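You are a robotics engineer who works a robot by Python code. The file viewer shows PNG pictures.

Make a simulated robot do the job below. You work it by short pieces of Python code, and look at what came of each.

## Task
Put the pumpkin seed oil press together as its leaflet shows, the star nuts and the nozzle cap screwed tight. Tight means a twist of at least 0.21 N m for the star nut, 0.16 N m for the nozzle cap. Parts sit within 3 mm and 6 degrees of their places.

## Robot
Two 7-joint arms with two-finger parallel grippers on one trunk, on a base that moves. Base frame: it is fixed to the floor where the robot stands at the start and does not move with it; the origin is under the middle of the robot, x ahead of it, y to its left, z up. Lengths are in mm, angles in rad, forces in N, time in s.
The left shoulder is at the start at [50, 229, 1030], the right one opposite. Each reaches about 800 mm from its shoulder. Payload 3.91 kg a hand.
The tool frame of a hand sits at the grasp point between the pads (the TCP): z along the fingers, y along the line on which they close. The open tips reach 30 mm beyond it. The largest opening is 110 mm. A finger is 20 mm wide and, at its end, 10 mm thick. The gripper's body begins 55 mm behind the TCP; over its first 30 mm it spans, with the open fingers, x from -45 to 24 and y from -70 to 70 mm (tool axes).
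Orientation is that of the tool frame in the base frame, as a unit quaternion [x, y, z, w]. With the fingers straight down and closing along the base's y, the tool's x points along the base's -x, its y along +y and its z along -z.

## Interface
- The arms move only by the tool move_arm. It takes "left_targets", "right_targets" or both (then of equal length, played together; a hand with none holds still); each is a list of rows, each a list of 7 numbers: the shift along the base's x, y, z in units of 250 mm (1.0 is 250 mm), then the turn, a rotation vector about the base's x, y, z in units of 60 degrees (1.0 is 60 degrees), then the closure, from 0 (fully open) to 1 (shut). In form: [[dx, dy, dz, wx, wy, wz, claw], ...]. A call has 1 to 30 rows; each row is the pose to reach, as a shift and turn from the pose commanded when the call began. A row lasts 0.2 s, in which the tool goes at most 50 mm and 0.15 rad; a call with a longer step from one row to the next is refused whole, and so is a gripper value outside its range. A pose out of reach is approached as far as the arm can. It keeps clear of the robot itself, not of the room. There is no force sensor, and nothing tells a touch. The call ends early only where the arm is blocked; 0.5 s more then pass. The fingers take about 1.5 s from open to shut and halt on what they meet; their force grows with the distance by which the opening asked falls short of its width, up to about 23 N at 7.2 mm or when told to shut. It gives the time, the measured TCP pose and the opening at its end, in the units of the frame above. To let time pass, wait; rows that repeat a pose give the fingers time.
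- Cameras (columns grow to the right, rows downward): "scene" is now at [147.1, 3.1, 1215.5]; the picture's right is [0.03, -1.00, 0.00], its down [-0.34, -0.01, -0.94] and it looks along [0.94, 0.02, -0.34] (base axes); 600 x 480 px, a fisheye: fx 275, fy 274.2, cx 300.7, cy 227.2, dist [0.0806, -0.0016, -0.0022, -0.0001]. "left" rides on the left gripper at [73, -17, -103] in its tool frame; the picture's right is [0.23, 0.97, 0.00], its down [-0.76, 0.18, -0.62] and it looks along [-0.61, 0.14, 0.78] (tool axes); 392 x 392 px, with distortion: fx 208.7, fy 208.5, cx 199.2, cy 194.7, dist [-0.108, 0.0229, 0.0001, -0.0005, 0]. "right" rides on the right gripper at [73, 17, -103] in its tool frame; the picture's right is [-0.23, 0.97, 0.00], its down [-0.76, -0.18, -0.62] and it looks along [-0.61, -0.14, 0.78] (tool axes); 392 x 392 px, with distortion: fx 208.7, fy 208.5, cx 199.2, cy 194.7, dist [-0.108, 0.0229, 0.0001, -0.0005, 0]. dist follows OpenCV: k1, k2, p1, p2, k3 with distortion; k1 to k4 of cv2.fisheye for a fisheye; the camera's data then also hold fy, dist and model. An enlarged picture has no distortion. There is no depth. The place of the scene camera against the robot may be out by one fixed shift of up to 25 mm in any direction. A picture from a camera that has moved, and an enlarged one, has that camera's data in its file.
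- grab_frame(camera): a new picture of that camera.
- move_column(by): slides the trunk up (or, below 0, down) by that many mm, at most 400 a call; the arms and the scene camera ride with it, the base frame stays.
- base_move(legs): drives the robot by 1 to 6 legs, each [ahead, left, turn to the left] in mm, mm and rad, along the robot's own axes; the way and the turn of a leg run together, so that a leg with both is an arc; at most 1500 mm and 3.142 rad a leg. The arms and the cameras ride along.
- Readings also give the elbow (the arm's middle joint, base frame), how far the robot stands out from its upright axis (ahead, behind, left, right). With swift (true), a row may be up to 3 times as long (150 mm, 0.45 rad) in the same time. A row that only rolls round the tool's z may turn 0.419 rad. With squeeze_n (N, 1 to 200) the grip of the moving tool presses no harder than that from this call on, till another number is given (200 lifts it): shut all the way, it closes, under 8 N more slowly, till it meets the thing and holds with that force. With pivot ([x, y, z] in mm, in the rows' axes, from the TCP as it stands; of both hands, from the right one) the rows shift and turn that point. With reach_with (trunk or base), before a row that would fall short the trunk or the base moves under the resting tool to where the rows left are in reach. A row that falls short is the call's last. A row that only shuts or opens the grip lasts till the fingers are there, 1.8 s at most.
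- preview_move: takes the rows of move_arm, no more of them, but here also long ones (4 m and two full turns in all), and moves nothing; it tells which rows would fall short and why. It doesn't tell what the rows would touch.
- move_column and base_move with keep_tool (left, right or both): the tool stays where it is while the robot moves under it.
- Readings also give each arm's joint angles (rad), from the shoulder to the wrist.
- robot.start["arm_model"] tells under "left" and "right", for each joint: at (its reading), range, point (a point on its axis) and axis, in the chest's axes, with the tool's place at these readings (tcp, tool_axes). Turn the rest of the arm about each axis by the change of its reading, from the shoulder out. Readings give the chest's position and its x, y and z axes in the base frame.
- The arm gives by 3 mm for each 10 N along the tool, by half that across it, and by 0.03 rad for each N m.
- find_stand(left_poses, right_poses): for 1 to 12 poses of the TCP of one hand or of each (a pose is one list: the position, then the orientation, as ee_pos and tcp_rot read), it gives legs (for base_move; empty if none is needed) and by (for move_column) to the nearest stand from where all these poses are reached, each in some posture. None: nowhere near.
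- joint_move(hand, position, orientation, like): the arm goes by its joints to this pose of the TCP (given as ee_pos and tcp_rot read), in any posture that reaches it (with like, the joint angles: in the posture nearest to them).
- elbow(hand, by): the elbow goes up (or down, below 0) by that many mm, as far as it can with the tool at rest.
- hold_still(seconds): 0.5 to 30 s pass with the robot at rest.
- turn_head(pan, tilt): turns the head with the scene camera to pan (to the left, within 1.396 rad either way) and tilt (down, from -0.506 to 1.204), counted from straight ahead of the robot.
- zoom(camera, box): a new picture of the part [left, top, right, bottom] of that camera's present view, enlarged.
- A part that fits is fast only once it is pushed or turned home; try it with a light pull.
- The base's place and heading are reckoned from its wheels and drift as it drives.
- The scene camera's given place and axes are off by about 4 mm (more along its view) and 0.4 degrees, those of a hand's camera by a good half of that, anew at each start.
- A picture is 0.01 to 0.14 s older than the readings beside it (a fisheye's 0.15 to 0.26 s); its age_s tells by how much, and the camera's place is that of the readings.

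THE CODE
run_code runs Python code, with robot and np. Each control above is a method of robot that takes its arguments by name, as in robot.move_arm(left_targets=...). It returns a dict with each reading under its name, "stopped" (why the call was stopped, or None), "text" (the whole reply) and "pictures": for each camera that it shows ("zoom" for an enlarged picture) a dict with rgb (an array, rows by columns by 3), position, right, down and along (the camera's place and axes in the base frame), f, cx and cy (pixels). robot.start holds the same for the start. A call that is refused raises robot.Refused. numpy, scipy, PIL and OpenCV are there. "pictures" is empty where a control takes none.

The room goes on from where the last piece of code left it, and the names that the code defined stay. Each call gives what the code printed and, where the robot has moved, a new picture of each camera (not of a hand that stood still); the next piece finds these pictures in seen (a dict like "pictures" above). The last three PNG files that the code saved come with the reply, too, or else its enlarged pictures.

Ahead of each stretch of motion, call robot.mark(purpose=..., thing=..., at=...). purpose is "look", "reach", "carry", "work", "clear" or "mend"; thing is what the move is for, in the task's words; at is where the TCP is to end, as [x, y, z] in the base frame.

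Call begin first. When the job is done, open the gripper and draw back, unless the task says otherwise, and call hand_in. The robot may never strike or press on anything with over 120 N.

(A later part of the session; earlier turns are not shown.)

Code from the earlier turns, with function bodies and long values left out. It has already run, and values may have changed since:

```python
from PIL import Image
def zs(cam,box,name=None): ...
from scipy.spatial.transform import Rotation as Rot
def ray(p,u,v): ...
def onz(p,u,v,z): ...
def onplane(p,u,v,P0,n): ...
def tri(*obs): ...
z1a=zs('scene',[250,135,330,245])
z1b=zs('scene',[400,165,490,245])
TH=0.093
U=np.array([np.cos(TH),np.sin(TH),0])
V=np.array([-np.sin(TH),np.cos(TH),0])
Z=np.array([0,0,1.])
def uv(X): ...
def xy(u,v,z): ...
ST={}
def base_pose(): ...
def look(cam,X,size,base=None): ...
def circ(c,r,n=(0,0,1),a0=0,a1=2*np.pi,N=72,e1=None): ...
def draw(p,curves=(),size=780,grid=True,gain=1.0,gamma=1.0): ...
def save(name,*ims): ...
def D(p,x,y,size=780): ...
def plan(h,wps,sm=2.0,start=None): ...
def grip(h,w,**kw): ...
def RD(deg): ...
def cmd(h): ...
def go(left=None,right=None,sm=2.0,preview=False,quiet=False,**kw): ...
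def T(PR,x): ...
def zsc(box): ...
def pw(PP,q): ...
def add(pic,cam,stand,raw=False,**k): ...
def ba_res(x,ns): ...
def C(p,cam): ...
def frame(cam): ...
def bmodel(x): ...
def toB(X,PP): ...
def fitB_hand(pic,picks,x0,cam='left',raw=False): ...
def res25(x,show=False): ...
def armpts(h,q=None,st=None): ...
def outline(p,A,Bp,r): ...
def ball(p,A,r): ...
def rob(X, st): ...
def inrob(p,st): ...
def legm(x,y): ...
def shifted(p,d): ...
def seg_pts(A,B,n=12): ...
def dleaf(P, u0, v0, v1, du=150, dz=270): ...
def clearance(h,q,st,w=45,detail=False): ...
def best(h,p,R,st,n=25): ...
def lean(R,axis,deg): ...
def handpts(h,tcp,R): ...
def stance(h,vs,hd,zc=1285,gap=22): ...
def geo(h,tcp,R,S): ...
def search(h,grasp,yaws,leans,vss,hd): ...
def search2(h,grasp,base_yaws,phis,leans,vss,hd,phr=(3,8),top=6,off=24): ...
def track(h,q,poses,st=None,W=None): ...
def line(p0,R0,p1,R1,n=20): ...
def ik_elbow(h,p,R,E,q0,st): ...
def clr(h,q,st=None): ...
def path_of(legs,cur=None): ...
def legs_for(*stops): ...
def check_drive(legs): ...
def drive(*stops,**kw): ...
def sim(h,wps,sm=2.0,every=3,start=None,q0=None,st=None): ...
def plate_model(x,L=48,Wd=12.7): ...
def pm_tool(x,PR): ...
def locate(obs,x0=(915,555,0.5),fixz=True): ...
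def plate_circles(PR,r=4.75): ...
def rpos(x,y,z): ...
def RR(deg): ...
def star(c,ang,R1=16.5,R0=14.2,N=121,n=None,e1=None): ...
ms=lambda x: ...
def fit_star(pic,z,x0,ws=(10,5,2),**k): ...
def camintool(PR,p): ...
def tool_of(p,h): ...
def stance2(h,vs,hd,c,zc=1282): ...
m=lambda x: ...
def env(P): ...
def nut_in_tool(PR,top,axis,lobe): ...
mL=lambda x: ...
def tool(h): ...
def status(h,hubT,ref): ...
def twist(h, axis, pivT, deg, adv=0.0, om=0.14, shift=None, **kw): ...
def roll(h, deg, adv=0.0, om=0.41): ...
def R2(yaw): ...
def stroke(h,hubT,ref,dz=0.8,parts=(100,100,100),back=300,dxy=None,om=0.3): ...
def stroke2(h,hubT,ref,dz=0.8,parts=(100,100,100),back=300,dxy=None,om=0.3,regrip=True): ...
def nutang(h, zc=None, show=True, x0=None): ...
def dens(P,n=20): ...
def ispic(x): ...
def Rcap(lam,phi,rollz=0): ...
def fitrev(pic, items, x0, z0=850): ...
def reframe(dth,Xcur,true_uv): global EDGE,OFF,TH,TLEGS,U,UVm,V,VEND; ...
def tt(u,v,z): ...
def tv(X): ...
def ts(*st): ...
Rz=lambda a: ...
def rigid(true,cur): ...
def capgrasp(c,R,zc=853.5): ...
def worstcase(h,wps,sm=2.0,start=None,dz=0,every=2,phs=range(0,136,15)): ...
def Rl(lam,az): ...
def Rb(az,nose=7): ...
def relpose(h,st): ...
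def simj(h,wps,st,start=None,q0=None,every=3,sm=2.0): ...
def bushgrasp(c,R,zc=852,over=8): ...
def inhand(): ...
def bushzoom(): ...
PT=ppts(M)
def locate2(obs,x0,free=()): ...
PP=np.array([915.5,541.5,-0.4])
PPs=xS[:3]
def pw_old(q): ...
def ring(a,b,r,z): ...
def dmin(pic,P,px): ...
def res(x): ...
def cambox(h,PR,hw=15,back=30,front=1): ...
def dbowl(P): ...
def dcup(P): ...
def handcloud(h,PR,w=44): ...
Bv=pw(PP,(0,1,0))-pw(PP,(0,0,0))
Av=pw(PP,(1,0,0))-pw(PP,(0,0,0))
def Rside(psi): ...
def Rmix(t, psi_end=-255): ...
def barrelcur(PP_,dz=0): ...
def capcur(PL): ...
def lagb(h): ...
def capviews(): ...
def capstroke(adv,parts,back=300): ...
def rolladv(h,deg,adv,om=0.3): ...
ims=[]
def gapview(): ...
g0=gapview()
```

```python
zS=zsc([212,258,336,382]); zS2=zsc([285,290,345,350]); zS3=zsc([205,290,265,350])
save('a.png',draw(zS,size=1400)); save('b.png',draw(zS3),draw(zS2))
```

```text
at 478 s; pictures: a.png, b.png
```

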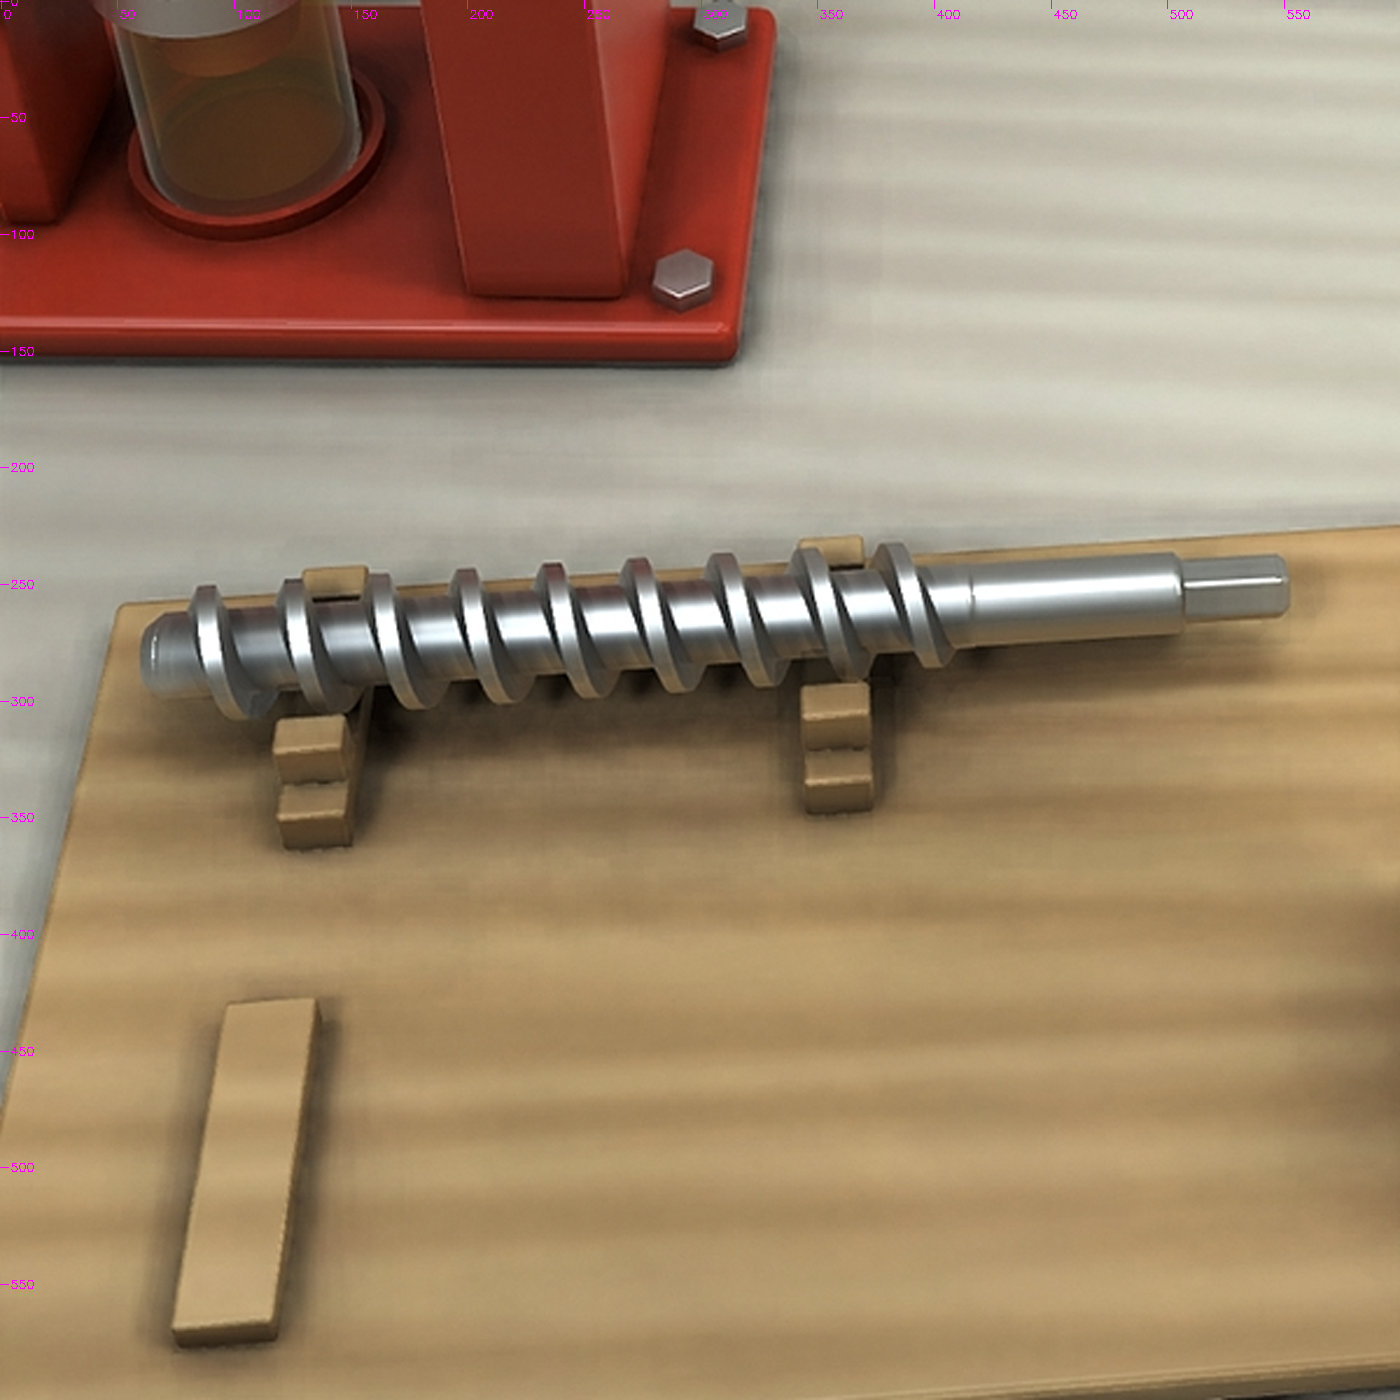

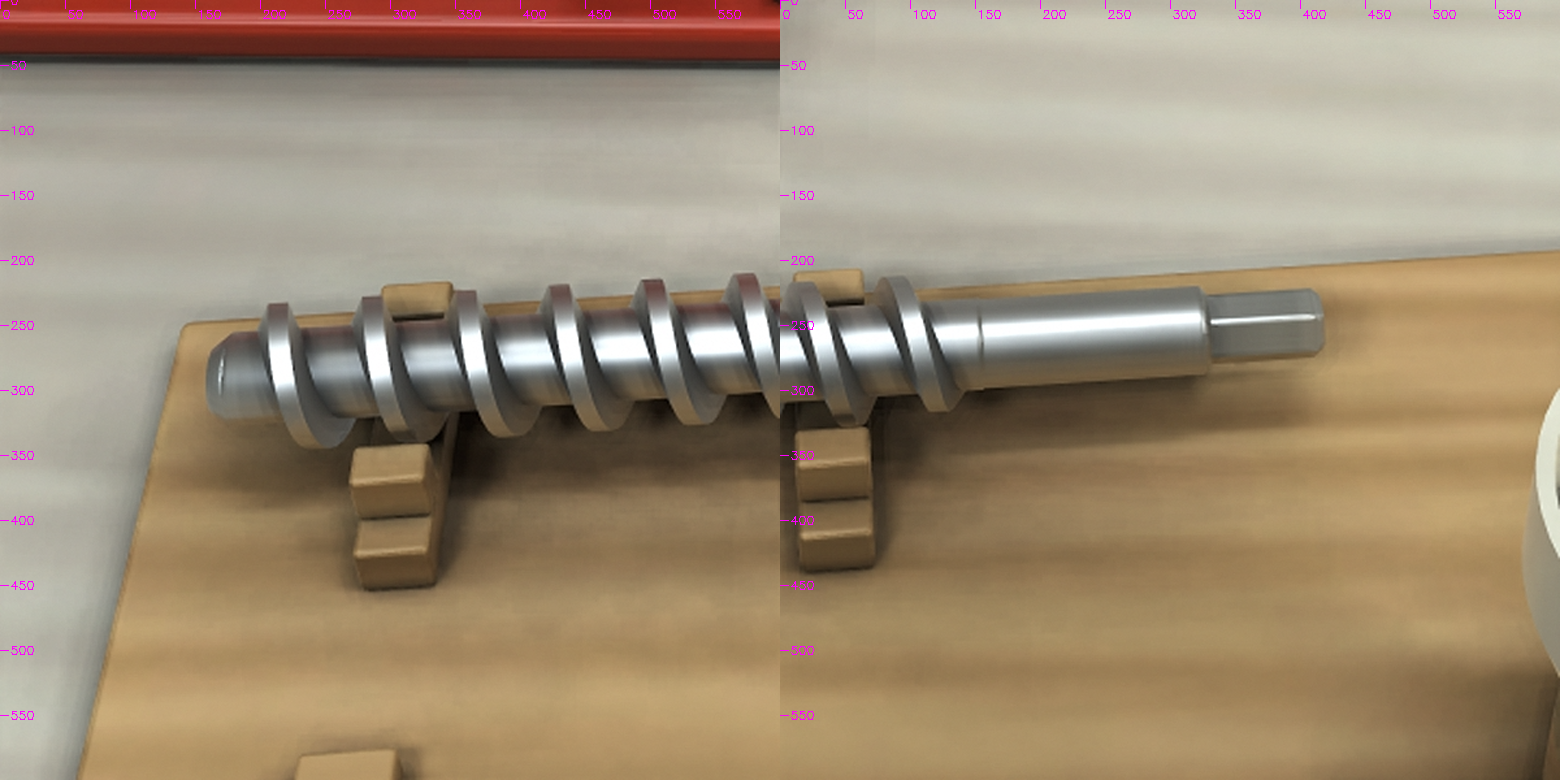

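```python
import os,glob
print(os.getcwd(),sorted(glob.glob('*.png')))
zSc=C(zS,'scene')
for n,q in dict(tip=(141,656),fl0=(190,652),flEnd=(950,608),shaft0=(971,605),shaftEnd=(1182,594),hexEnd=(1290,586)).items():
    print(n,toB(onz(*D(zSc,*q,1400),880),PPs).round(1))
def dist_px(pic,a,b,X,size): 
    return np.linalg.norm(np.array(D(pic,*a,size)[1:])-np.array(D(pic,*b,size)[1:]))*((X-pic['position'])@pic['along'])/pic['f']
Xs=onz(*D(zSc,1080,598,1400),880); print('shaft dia',dist_px(zSc,(1080,557),(1082,639),Xs,1400),'hex',dist_px(zSc,(1230,557),(1232,620),Xs,1400),'flights',dist_px(zSc,(735,553),(737,688),onz(*D(zSc,735,620,1400),880),1400))
print('tray top?',[toB(onz(*D(zSc,*q,1400),858),PPs).round(1) for q in[(120,605),(1395,528),(312,848),(838,813)]])
L=[]
for k,x in list(globals().items()):
    if ispic(x): L.append((k,x))
    elif isinstance(x,(dict,list)) and len(x)<60 and k not in('seen',):
        for kk,y in (x.items() if isinstance(x,dict) else enumerate(x)):
            if ispic(y): L.append((f'{k}[{kk!r}]',y))
tgt=xy(715,-200,985)
for k,x in L:
    d=tgt-x['position']; c=d@np.array(x['along'])/np.linalg.norm(d)
    if c>0.85 and x['f']/np.linalg.norm(d)>1.2: print(k,uv(x['position']).round(),round(x['f']/np.linalg.norm(d),1),round(c,3))
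```

```text
/workdir/runs/start0 ['a.png', 'b.png', 'c.png', 'pl.png', 'pr.png', 's.png', 't.png', 'z2a.png']
tip [-145.6   50.5  880. ]
fl0 [-144.7   42.2  880. ]
flEnd [-133.9  -90.5  880. ]
shaft0 [-133.2  -94.2  880. ]
shaftEnd [-130.4 -131.8  880. ]
hexEnd [-128.4 -151.2  880. ]
shaft dia 14.631073104013156 hex 11.243265632639185 flights 23.888513944908187
tray top? [array([-118.7,   65.8,  858. ]), array([ -98.1, -175.2,  858. ]), array([-167.7,   18.8,  858. ]), array([-159.9,  -71.4,  858. ])]
z1a [ 131.  -14. 1400.] 2.0 0.975
z1b [ 131.  -14. 1400.] 1.9 0.975
strH [ 706. -410. 1311.] 1.8 0.983
k43 [ 824. -508. 1332.] 2.3 0.931
PICCAP1 [ 560. -935. 1453.] 2.0 0.955
zb [ 560. -935. 1453.] 2.4 0.955
zcap [ 560. -935. 1453.] 2.5 0.955
PICBUSH1 [ 560. -935. 1453.] 2.4 0.955
PICCAP2 [ 560. -935. 1453.] 2.5 0.955
zbc [ 549. -946. 1450.] 2.4 0.96
zcc [ 549. -946. 1450.] 2.5 0.96
zr1 [ 566. -569. 1333.] 1.3 0.96
z1 [ 764.  274. 1212.] 1.9 0.943
at 478 s; pictures: none, as the robot has not moved
```

```python
for f in['c.png','pl.png','pr.png','s.png','t.png','z2a.png']: print(f,Image.open(f).size)
save('a.png',draw(z1a,grid=False),draw(z1b,grid=False))
im=Image.open('z2a.png'); im.save('b.png')
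```

```text
c.png (1560, 780)
pl.png (1200, 960)
pr.png (1200, 960)
s.png (1800, 720)
t.png (1176, 540)
z2a.png (600, 600)
at 478 s; pictures: a.png, b.png
```

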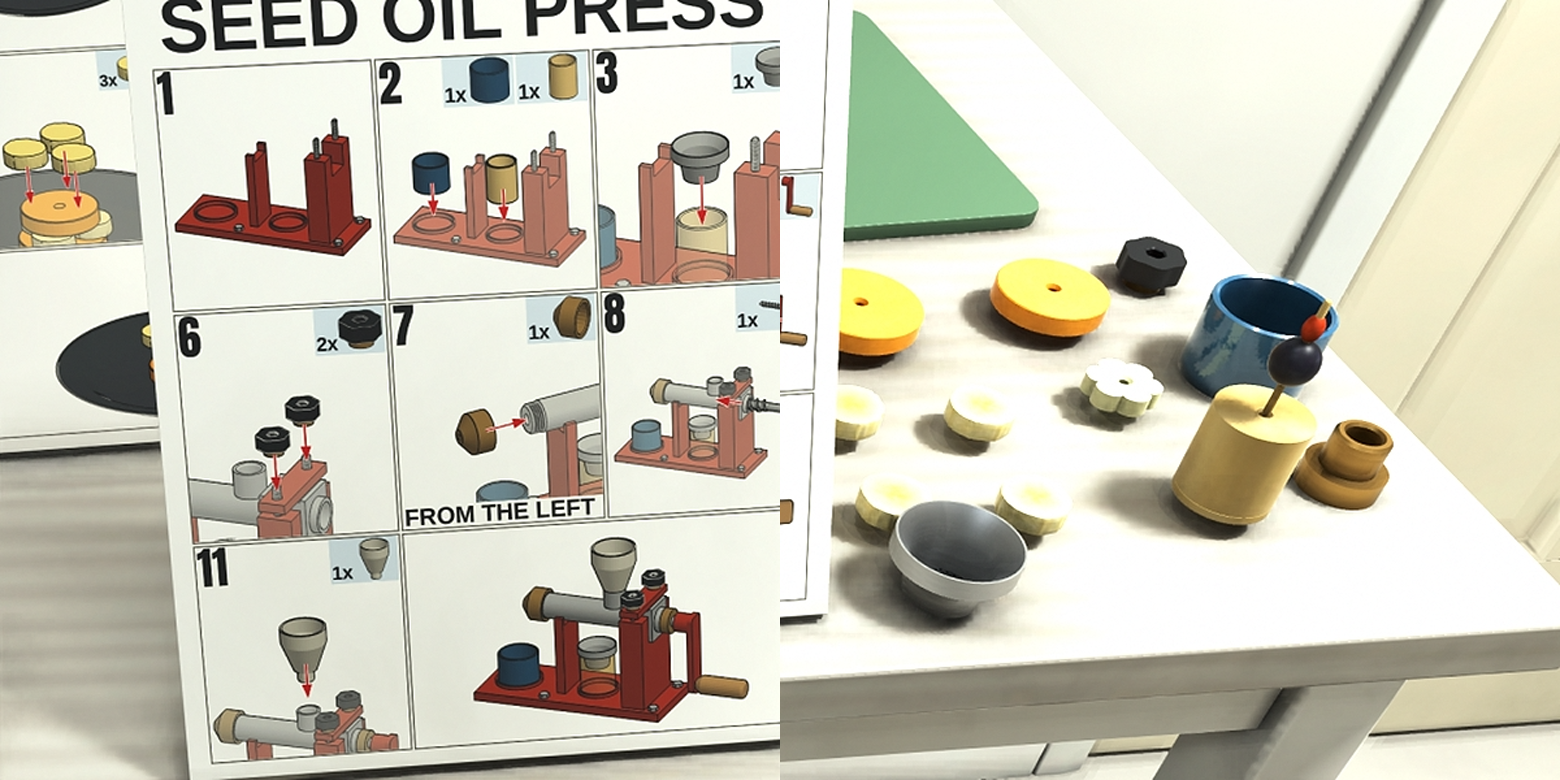

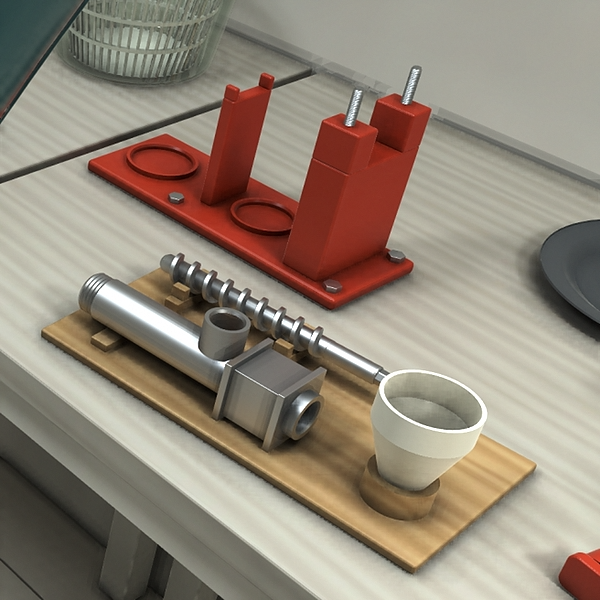

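```python
tipS=pw(PP,(-145.6,50.5,880)); endS=pw(PP,(-128.4,-151.2,880)); dS=(tipS-endS)/np.linalg.norm(tipS-endS); yawS=np.degrees(np.arctan2(-dS@U,dS@V)); print(yawS)
gS=tipS-dS*100
RS=RD(90+yawS); p0=cmd('left')[0]
def Rt(t): 
    from scipy.spatial.transform import Slerp
    return Slerp([0,1],Rot.from_matrix([cmd('left')[1],RS]))(t).as_matrix()
Wl=[dict(w=56,t=2),dict(p=p0+Bv*36,v=20),dict(p=p0+Bv*45+Z*45-Av*50,R=Rt(0.25)),dict(p=gS+Z*140+Bv*110,R=Rt(0.75)),dict(p=gS+Z*85,R=RS,w=42)]
st0=(*uv([*ST['chest position'][:2],0])[:2],np.degrees(base_pose()[2]-TH),ST['chest position'][2])
q,e=simj('left',Wl,st0,every=3)
org,rows=plan('left',Wl,2.0,start=cmd('left'))
def dpress(P):
    q=np.array([toB(X,PP) for X in P])
    def bx(lo,hi): return np.linalg.norm(np.maximum(np.maximum(np.array(lo)-q,q-np.array(hi)),0),axis=1)
    tube=np.hypot(np.maximum(np.hypot(q[:,0],q[:,2]-980)-22,0),np.maximum(np.maximum(-31-q[:,1],q[:,1]-168),0))
    return np.minimum.reduce([bx((-52,-22,850),(52,22,1028)),bx((-16,25,980),(16,58,1018)),bx((-26,105,850),(26,122,974)),bx((-50,-42,850),(50,225,866)),tube])
print(np.round([[dbowl(np.vstack(handcloud('left',(p_,R_.as_matrix()),w))).min(),dcup(np.vstack(handcloud('left',(p_,R_.as_matrix()),w))).min(),dpress(np.vstack(handcloud('left',(p_,R_.as_matrix()),w))).min()] for p_,R_,w in rows]).T)
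RI=RD(90+PP[2])
q,e=simj('left',[dict(p=gS+Z*20),dict(p=pw(PP,(0,-145,1002)),R=RI),dict(p=pw(PP,(0,-43,1002))),dict(p=pw(PP,(0,-160,1002)))],st0,start=e,q0=q,every=4)
```

```text
4.474115037461369
0 [912. 724. 980.] [1.17, 0.76, -1.26, 0.74, -0.22, 1.62, -1.68] elb [ 621.  882. 1043.] wr [913. 914. 980.]
3 [912. 740. 980.] [1.18, 0.75, -1.26, 0.67, -0.23, 1.68, -1.69] elb [ 624.  879. 1045.] wr [913. 930. 980.]
6 [ 880.  767. 1009.] [1.29, 0.98, -1.33, 0.99, -0.38, 1.56, -1.57] elb [ 582.  929. 1084.] wr [ 881.  951. 1057.]
9 [ 833.  720. 1024.] [1.49, 1.15, -1.43, 1.5, -0.73, 1.34, -1.22] elb [ 546.  956. 1121.] wr [ 834.  872. 1139.]
12 [ 788.  644. 1021.] [1.68, 1.05, -1.53, 1.86, -1.11, 1.31, -0.71] elb [ 569.  942. 1150.] wr [ 788.  738. 1185.]
15 [772. 544. 983.] [1.77, 0.62, -1.68, 1.88, -1.37, 1.41, -0.25] elb [ 659.  846. 1181.] wr [ 772.  568. 1171.]
17 [772. 508. 965.] [1.77, 0.44, -1.73, 1.8, -1.41, 1.46, -0.15] elb [ 684.  794. 1186.] wr [ 772.  508. 1155.]
rows 18 max step 0.19 min margin 0.3 end [1.77, 0.44, -1.73, 1.8, -1.41, 1.46, -0.15]
[[ 26.  26.  26.  26.  34.  38.  63.  93. 122. 151. 183. 217. 249. 279.
  309. 341. 365. 374.]
 [ 30.  30.  32.  41.  56.  71.  82.  90.  91.  92. 101. 115. 134. 152.
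  172. 195. 214. 221.]
 [  0.   5.  15.  19.  16.  11.  14.  15.   8.  19.  32.  45.  52.  44.
   33.  18.  17.  17.]]
0 [772. 508. 954.] [1.75, 0.43, -1.75, 1.8, -1.43, 1.44, -0.15] elb [ 686.  794. 1180.] wr [ 772.  508. 1144.]
4 [848. 454. 957.] [1.71, 0.18, -1.73, 1.34, -1.4, 1.48, -0.4] elb [ 706.  718. 1172.] wr [ 848.  454. 1147.]
8 [ 909.  488. 1002.] [1.75, 0.15, -1.69, 1.05, -1.37, 1.58, -0.69] elb [ 705.  709. 1185.] wr [ 909.  489. 1192.]
12 [ 908.  397. 1002.] [1.74, -0.16, -1.69, 0.71, -1.36, 1.6, -0.71] elb [ 699.  612. 1178.] wr [ 908.  397. 1192.]
rows 13 max step 0.24 min margin 0.24 end [1.74, -0.16, -1.69, 0.71, -1.36, 1.6, -0.71]
at 478 s; pictures: none, as the robot has not moved
```

```python
Wl=[dict(w=56,t=2),dict(p=p0+Bv*40,v=20),dict(p=p0+Bv*52+Z*60-Av*70,R=Rt(0.28)),dict(p=gS+Z*165+Bv*125-Av*22,R=Rt(0.75)),dict(p=gS+Z*85,R=RS,w=42)]
org,rows=plan('left',Wl,2.0,start=cmd('left'))
print(np.round([[dbowl(np.vstack(handcloud('left',(p_,R_.as_matrix()),w))).min(),dpress(np.vstack(handcloud('left',(p_,R_.as_matrix()),w))).min()] for p_,R_,w in rows]).T)
robot.mark(purpose='reach',thing='screw',at=(gS+Z*20).tolist())
go(left=Wl)
l_=frame('left'); zl=look('left',gS-dS*30,190); zs4=zsc([150,195,280,325])
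ln=np.array([tipS+(endS-tipS)*t for t in np.linspace(0,1,20)])
save('a.png',draw(zl,[ln,gS],size=1000,gamma=0.8),draw(zs4))
```

```text
[[ 26.  26.  26.  26.  32.  42.  75. 111. 144. 175. 207. 240. 273. 299.
  321. 345. 366. 374.]
 [  0.   6.  16.  20.  16.  15.  22.  29.  34.  46.  61.  76.  73.  65.
   48.  26.  19.  17.]]
left uvz [778.3 492.  964.8] err [ 0.2 -1.3 -0.2] roterr deg [0.1 0.1 0.3] w 42.3 j [1.76, 0.43, -1.7, 1.8, -1.41, 1.48, -0.14] elb [ 691.7  780.  1177.8]
t 482.0 chest [ 357.3  439.7 1124.6]
at 482 s; pictures: scene, left, a.png
```

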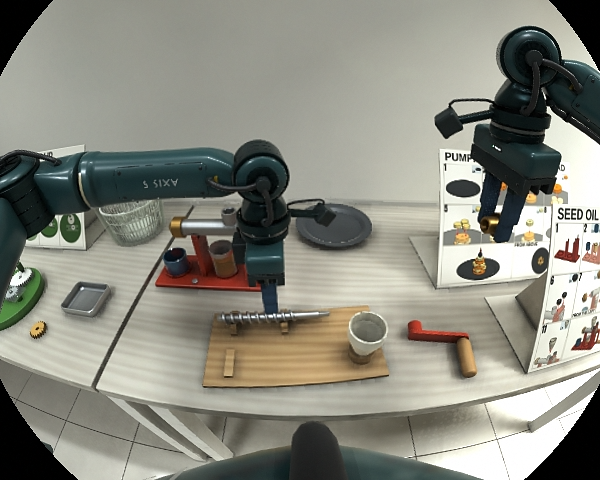

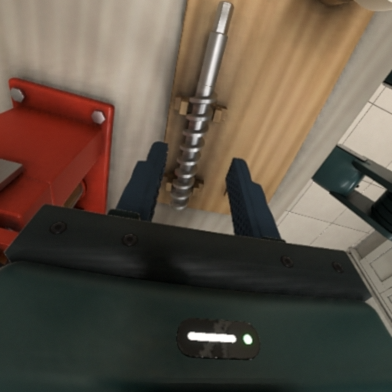

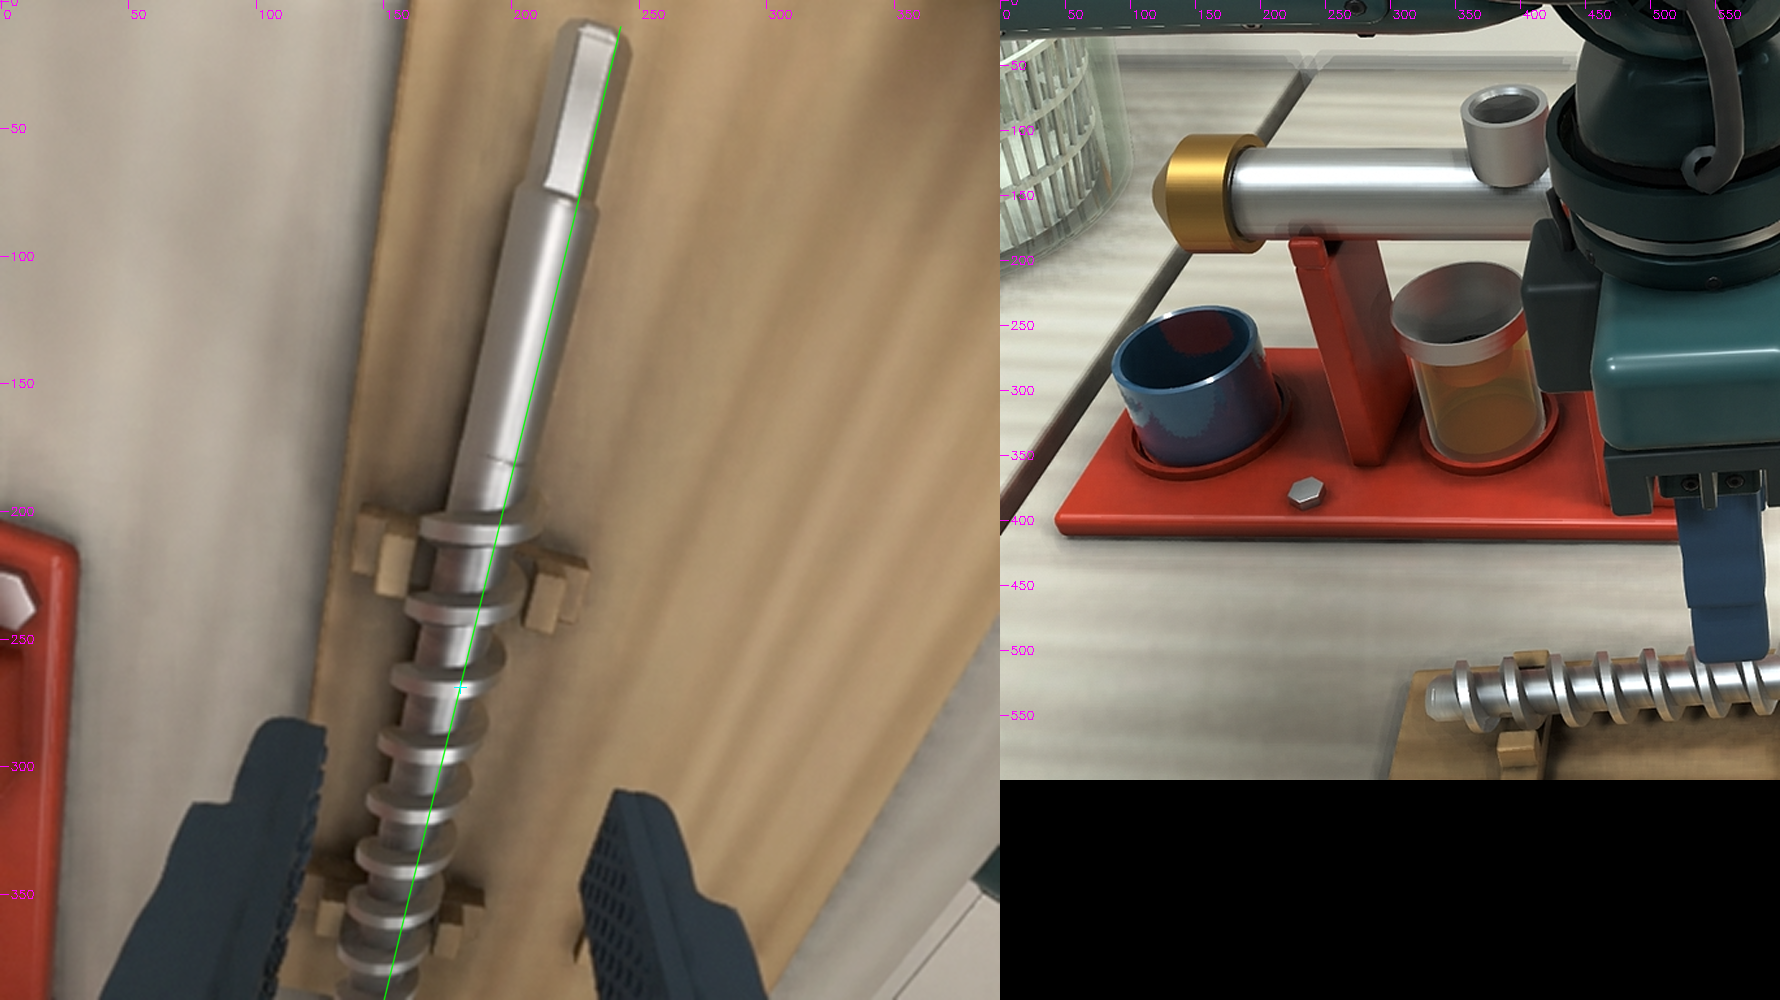

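```python
def shifted(pic,d): q=dict(pic); q['position']=np.array(pic['position'])+d; return q
dSc=pw(PP,(0,0,0))-pw(PPs,(0,0,0)); zSd=shifted(zSc,dSc)
def plane(pic,a,b,size):
    o,d1=ray(*D(pic,*a,size)); _,d2=ray(*D(pic,*b,size)); n=np.cross(d1,d2); n/=np.linalg.norm(n); return o,n
o1,n1=plane(zSd,(175,654),(1170,594),1400); o2,n2=plane(zl,(556,212),(378,975),1000)
dS=np.cross(n1,n2); dS/=np.linalg.norm(dS); dS*=np.sign(dS@V)
endH=onplane(*D(zl,596,30,1000),o1,n1); shH=onplane(*D(zl,558,197,1000),o1,n1); tipH=onplane(*D(zSd,141,656,1400),o2,n2); endSc=onplane(*D(zSd,1290,586,1400),o2,n2)
print('dir',uv(dS).round(4),'end',toB(endH,PP).round(1),'shoulder',toB(shH,PP).round(1),'tip',toB(tipH,PP).round(1),'end by scene',toB(endSc,PP).round(1),np.linalg.norm(tipH-endSc))
print('shaft dia',dist_px(zl,(493,290),(578,310),onplane(*D(zl,535,300,1000),o1,n1),1000),'hex',dist_px(zl,(541,110),(616,127),onplane(*D(zl,578,118,1000),o1,n1),1000),'flight',dist_px(zl,(391,674),(506,660),onplane(*D(zl,448,668,1000),o1,n1),1000))
X,e=tri(D(zSd,835,693,1400),D(zl,545,600,1000)); print('rest top',toB(X,PP).round(1),e)
```

```text
dir [-0.1  1.  -0. ] end [-125.4 -150.2  876.4] shoulder [-127.2 -130.7  876.5] tip [-142.9   51.4  876. ] end by scene [-125.6 -152.1  877.1] 204.31080393911677
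shaft dia 14.876917659479684 hex 11.886139512938158 flight 24.885013775049707
rest top [-148.5  -71.1  876.4] [0.3, 0.3]
at 482 s; pictures: none, as the robot has not moved
```

```python
dS=np.r_[dS[:2],0]; dS/=np.linalg.norm(dS); yawS=np.degrees(np.arctan2(-dS@U,dS@V)); RS=RD(90+yawS)
tipS=np.r_[tipH[:2],876.5]; gS=tipS-dS*95; print(yawS,uv(gS))
go(left=[dict(p=gS+Z*45,R=RS,w=40,v=25),dict(p=gS+Z*20,v=14)],sm=1)
grip('left',0)
PL=tool('left'); SCR=dict(tip=PL[1].T@(tipS-PL[0]),ax=PL[1].T@dS); print(SCR)
robot.mark(purpose='carry',thing='screw',at=pw(PP,(0,-140,1000)).tolist())
go(left=[dict(d=Z*28,v=12)],sm=1)
zl=look('left',gS-dS*30+Z*28,190); zS=zsc([212,250,336,374]); PL=tool_of(zl,'left')
ln=np.array([T(PL,SCR['tip']-SCR['ax']*t) for t in np.linspace(0,203.5,20)])
save('a.png',draw(zl,[ln],gamma=0.8),draw(shifted(C(zS,'scene'),dSc),[ln]))
```

```text
4.474057364571511 [780.3 499.2 876.5]
left uvz [780.5 498.7 895.5] err [ 0.1 -0.5 -1. ] roterr deg [-0.4  0.1  0.4] w 40.4 j [1.64, 0.44, -1.78, 1.8, -1.54, 1.38, -0.14] elb [ 694.7  784.  1140.4]
t 483.5 chest [ 357.3  439.7 1124.6]
left width 22.4
{'tip': array([-95.1,  -0.9,  18.9]), 'ax': array([-1., -0., -0.])}
left uvz [779.2 497.7 923.2] err [-1.2 -1.5 -1.3] roterr deg [-0.4  0.1  0.4] w 22.4 j [1.69, 0.45, -1.74, 1.81, -1.49, 1.42, -0.15] elb [ 692.4  784.8 1154.6]
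t 485.4 chest [ 357.5  439.7 1124.6]
at 485 s; pictures: scene, left, a.png
```

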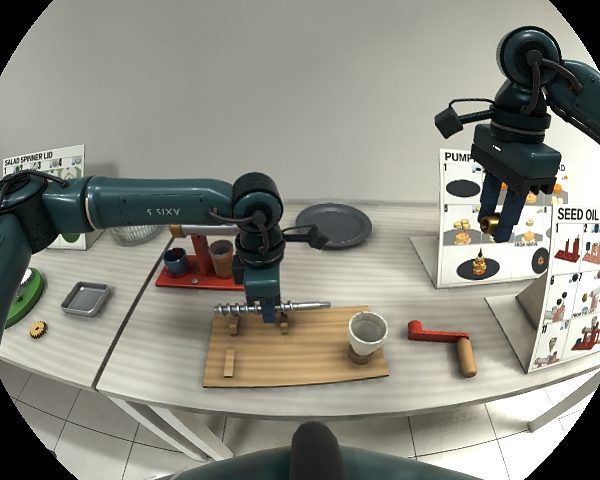

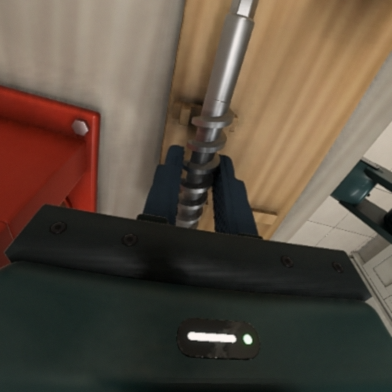

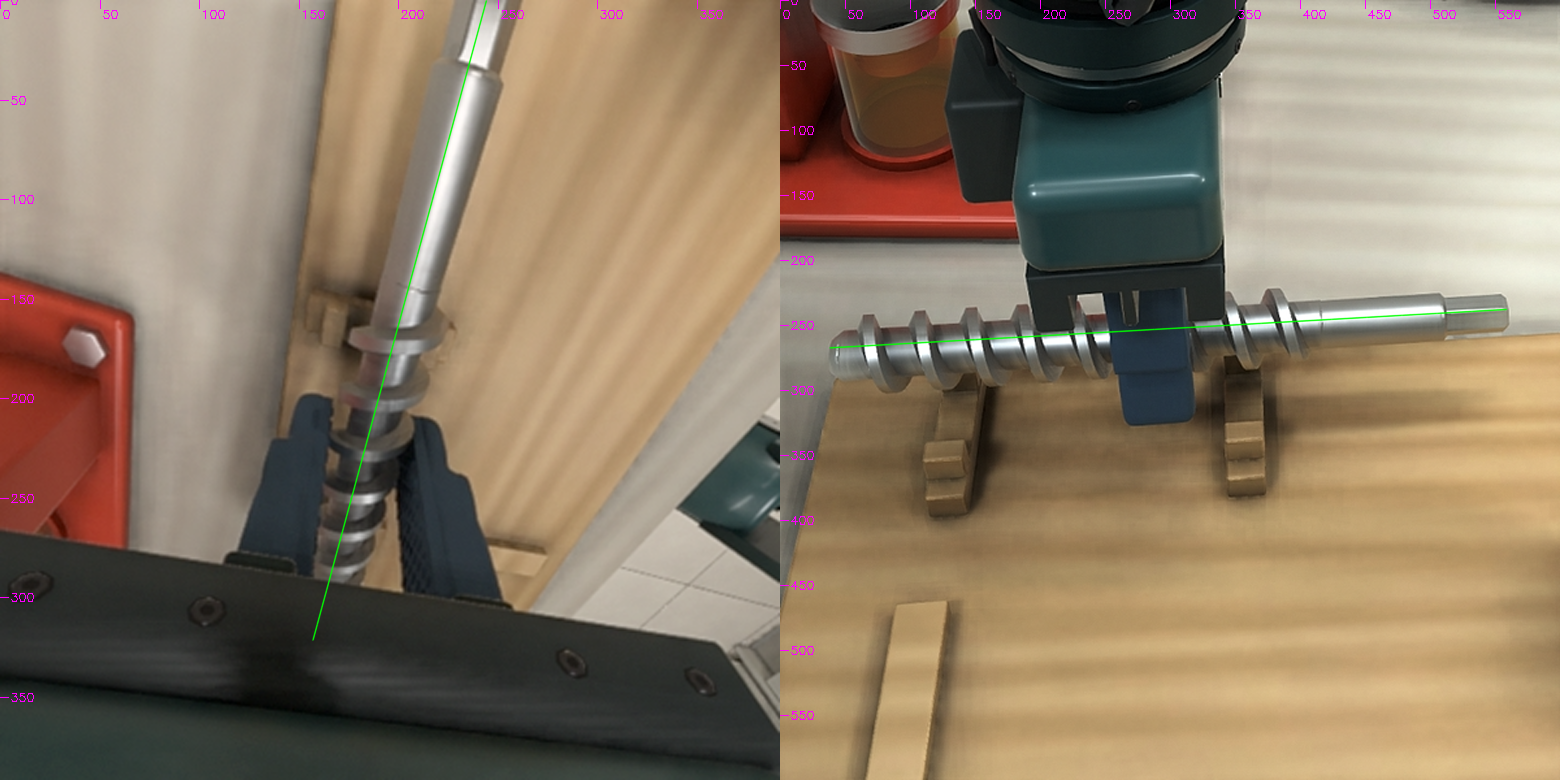

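```python
SCR=dict(tip=np.array([-95.1,0,20.]),ax=np.array([-1,0,0.011]))
RI=RD(90+PP[2]); a_=RI@SCR['ax']; RI=lean(RI,Av,np.degrees(-a_[2])); print(uv(RI@SCR['ax']).round(4),uv(Bv).round(4))
def tcp_for(tip): return tip-RI@SCR['tip']
pre=tcp_for(pw(PP,(0.3,-45,980.3)))
Wl=[dict(p=pw(PP,(-125,-128,975)),R=RD(92)),dict(p=pre-Av*55-Bv*6,R=RI),dict(p=pre,v=22)]
sim('left',Wl,every=0)
go(left=Wl)
BOXR=[235,195,305,265]
zs5=zsc(BOXR); zl=frame('left'); PL=tool_of(zl,'left'); print('tip',toB(T(PL,SCR['tip']),PP).round(1))
ln=np.array([T(PL,SCR['tip']-SCR['ax']*t) for t in np.linspace(0,203.5,20)])
zs6=zsc([215,160,365,310])
save('a.png',draw(zs5),draw(shifted(C(zs6,'scene'),dSc),[ln,np.array([pw(PP,(0,b_,980)) for b_ in(-31,0,60)]),circ(pw(PP,(0,-31,980)),17,n=Bv)]))
```

```text
[0. 1. 0.] [0. 1. 0.]
worst {'fore': 237, 'upper': 244, 'hand': 134, 'tip': 50, 'lim': 0.3, 'err': -0.0}
left uvz [914.7 401.3 999. ] err [-0.1  0.1 -0.3] roterr deg [-0.2  0.2 -0. ] w 22.4 j [1.73, -0.1, -1.65, 0.79, -1.4, 1.62, -0.7] elb [ 709.4  618.  1167.8]
t 487.7 chest [ 357.5  439.7 1124.6]
tip [  1.5 -45.3 980.3]
at 488 s; pictures: scene, left, a.png
```

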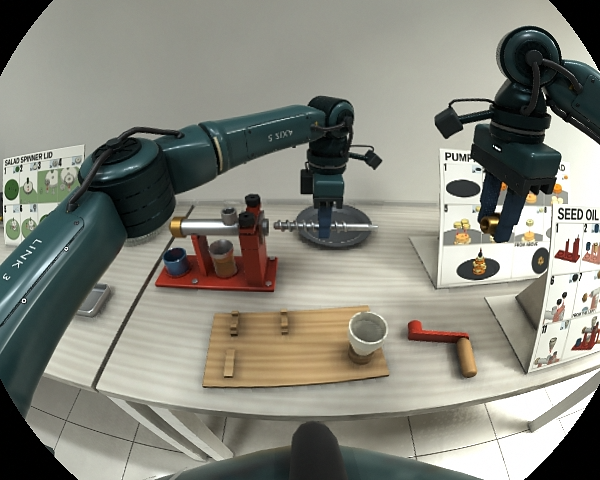

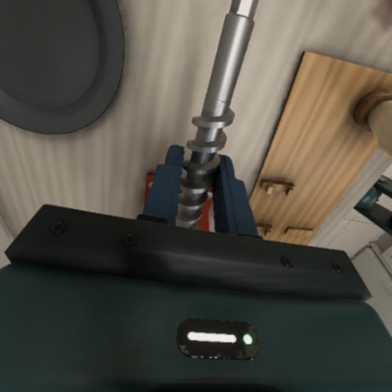

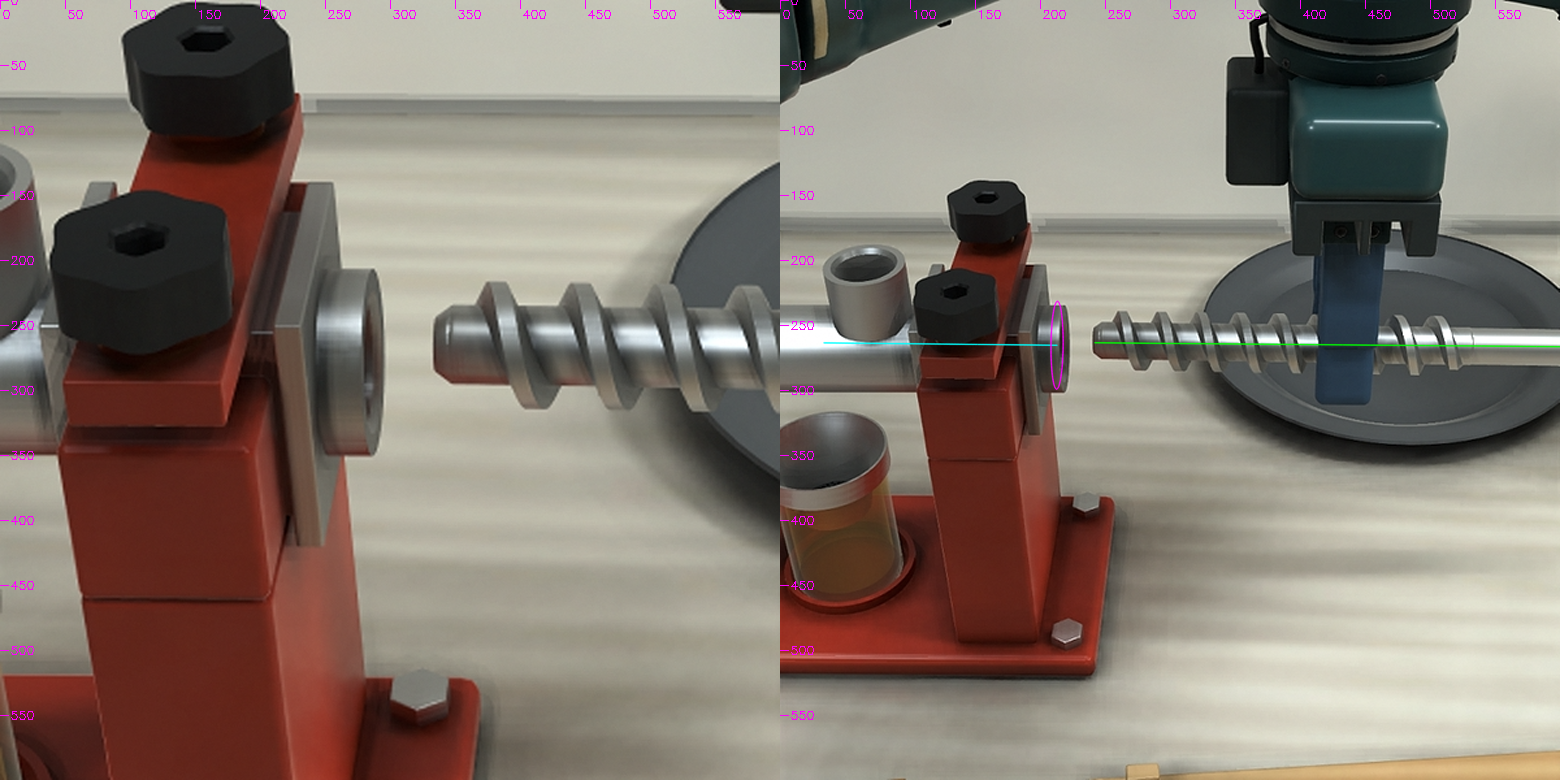

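```python
for n,q in(('bBR',(16.5,94.5)),('bFR',(98,116.5))): print(n,toB(onz(l_,*q,866.5),PP).round(1),np.round(PT[n],1))
print('corners earlier',[toB(onz(l_,*q,862),PP).round(1) for q in[(9,78),(114,105)]])
zl2=zs('left',[135,150,235,250])
cur=[dens(np.array([pw(PP,(a,b,862)) for a,b in[(-50,0),(-50,-40),(50,-40),(50,0)]])),circ(pw(PP,(0,-31,980)),17,n=Bv)]
save('a.png',draw(zl2,cur,gamma=0.7),draw(l_,cur+[pw(PP,PT['bBR']),pw(PP,PT['bFR'])],gamma=0.8))
```

```text
bBR [ 40.7 -32.2 866.5] [ 40.  -29.3 866.5]
bFR [-39.4 -32.3 866.5] [-40.  -29.3 866.5]
corners earlier [array([ 48.8, -44.3, 862. ]), array([-52.5, -46.4, 862. ])]
at 488 s; pictures: a.png
```

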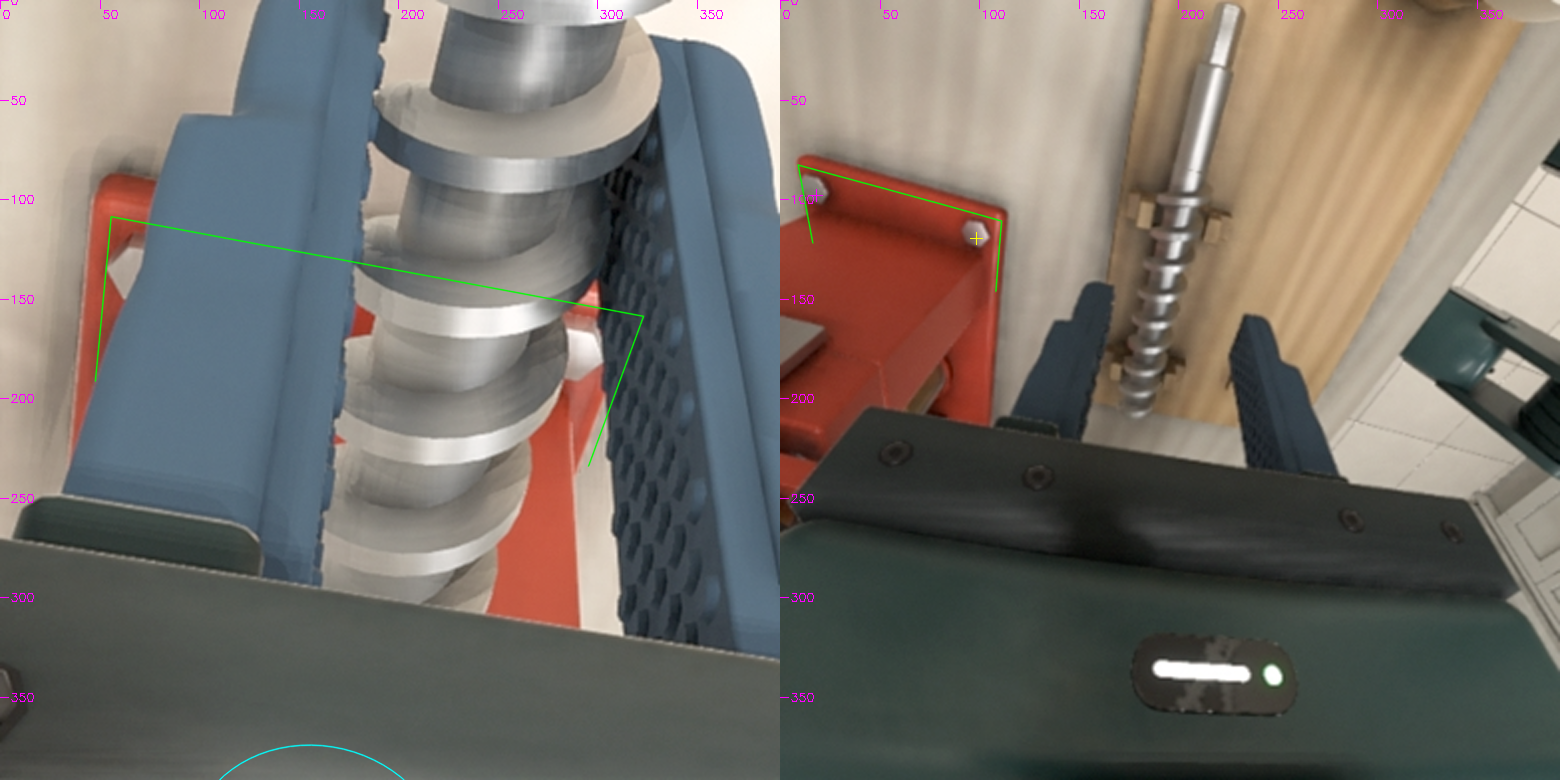

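```python
PL=tool_of(zl2,'left'); nz=PL[1][:,2]; P0=T(PL,[0,0,19])
for q in[(526,60),(491,220),(451,370),(421,490)]:
    print((PL[1].T@(onplane(*D(zl2,*q),P0,nz)-PL[0])).round(1))
zl3=zs('left',[180,0,290,110]); PL=tool_of(zl3,'left'); P0=T(PL,[0,0,19]); nz=PL[1][:,2]
save('a.png',draw(zl3,[np.array([T(PL,[x,y,19]) for x in np.linspace(30,100,10)]) for y in(-7.4,0,7.4)],gamma=0.8))
```

```text
[10.5  0.3 19. ]
[-6.1  1.  19. ]
[-24.2   1.2  19. ]
[-40.8   1.5  19. ]
at 488 s; pictures: a.png
```

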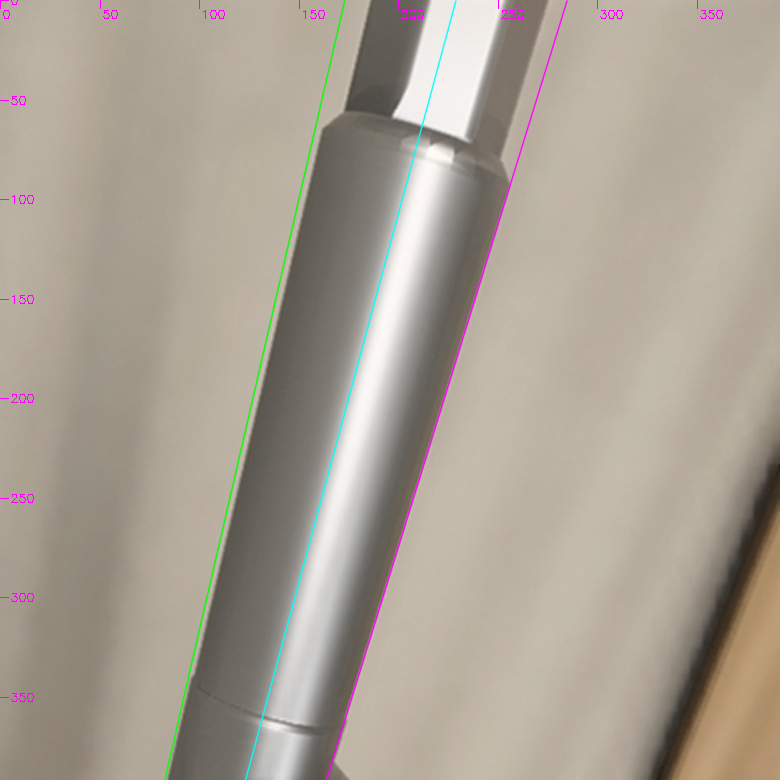

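```python
robot.mark(purpose='work',thing='screw',at=(cmd('left')[0]+Bv*93).tolist())
go(left=[dict(d=-Z*3.2-Av*0.5+Bv*8,v=6)],sm=1,quiet=True); lagb('left')
zs5=zsc([245,200,295,250]); save('a.png',draw(zs5))
```

```text
cmd b [  -0.2 -132.3  996.1] cam-cmd [-0.2 -0.2  0.8] read-cmd [-2.  -0.4 -1.2] rot in tool [-0.15, 0.17, -0.03] [-0.22, 0.21, 0.05] w 22.4 j7 -0.679
at 489 s; pictures: scene, left, a.png
```

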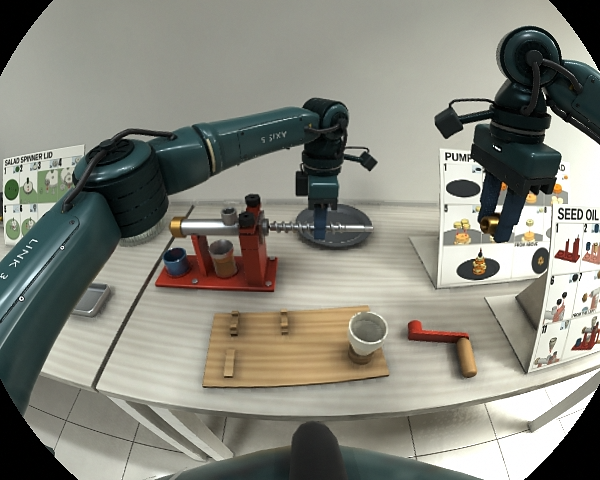

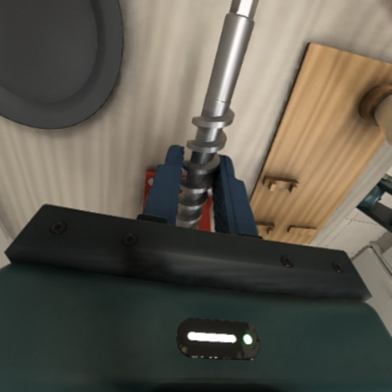

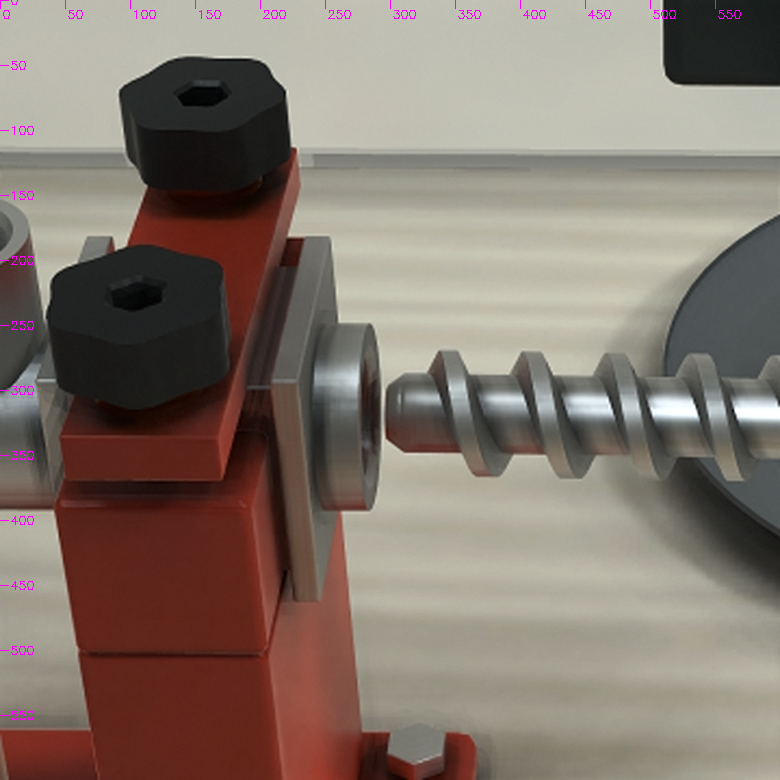

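```python
go(left=[dict(d=-Z*0.7+Bv*5,v=5),dict(d=Bv*25,v=6)],sm=1,quiet=True); lagb('left')
zs5=zsc([245,195,315,265]); save('a.png',draw(zs5))
```

```text
cmd b [  -0.2 -102.3  995.4] cam-cmd [ 0.6  0.6 -0.2] read-cmd [ 0.3  0.2 -1.7] rot in tool [-0.14, 0.05, -0.06] [-0.22, 0.05, 0.05] w 22.4 j7 -0.674
at 490 s; pictures: scene, left, a.png
```

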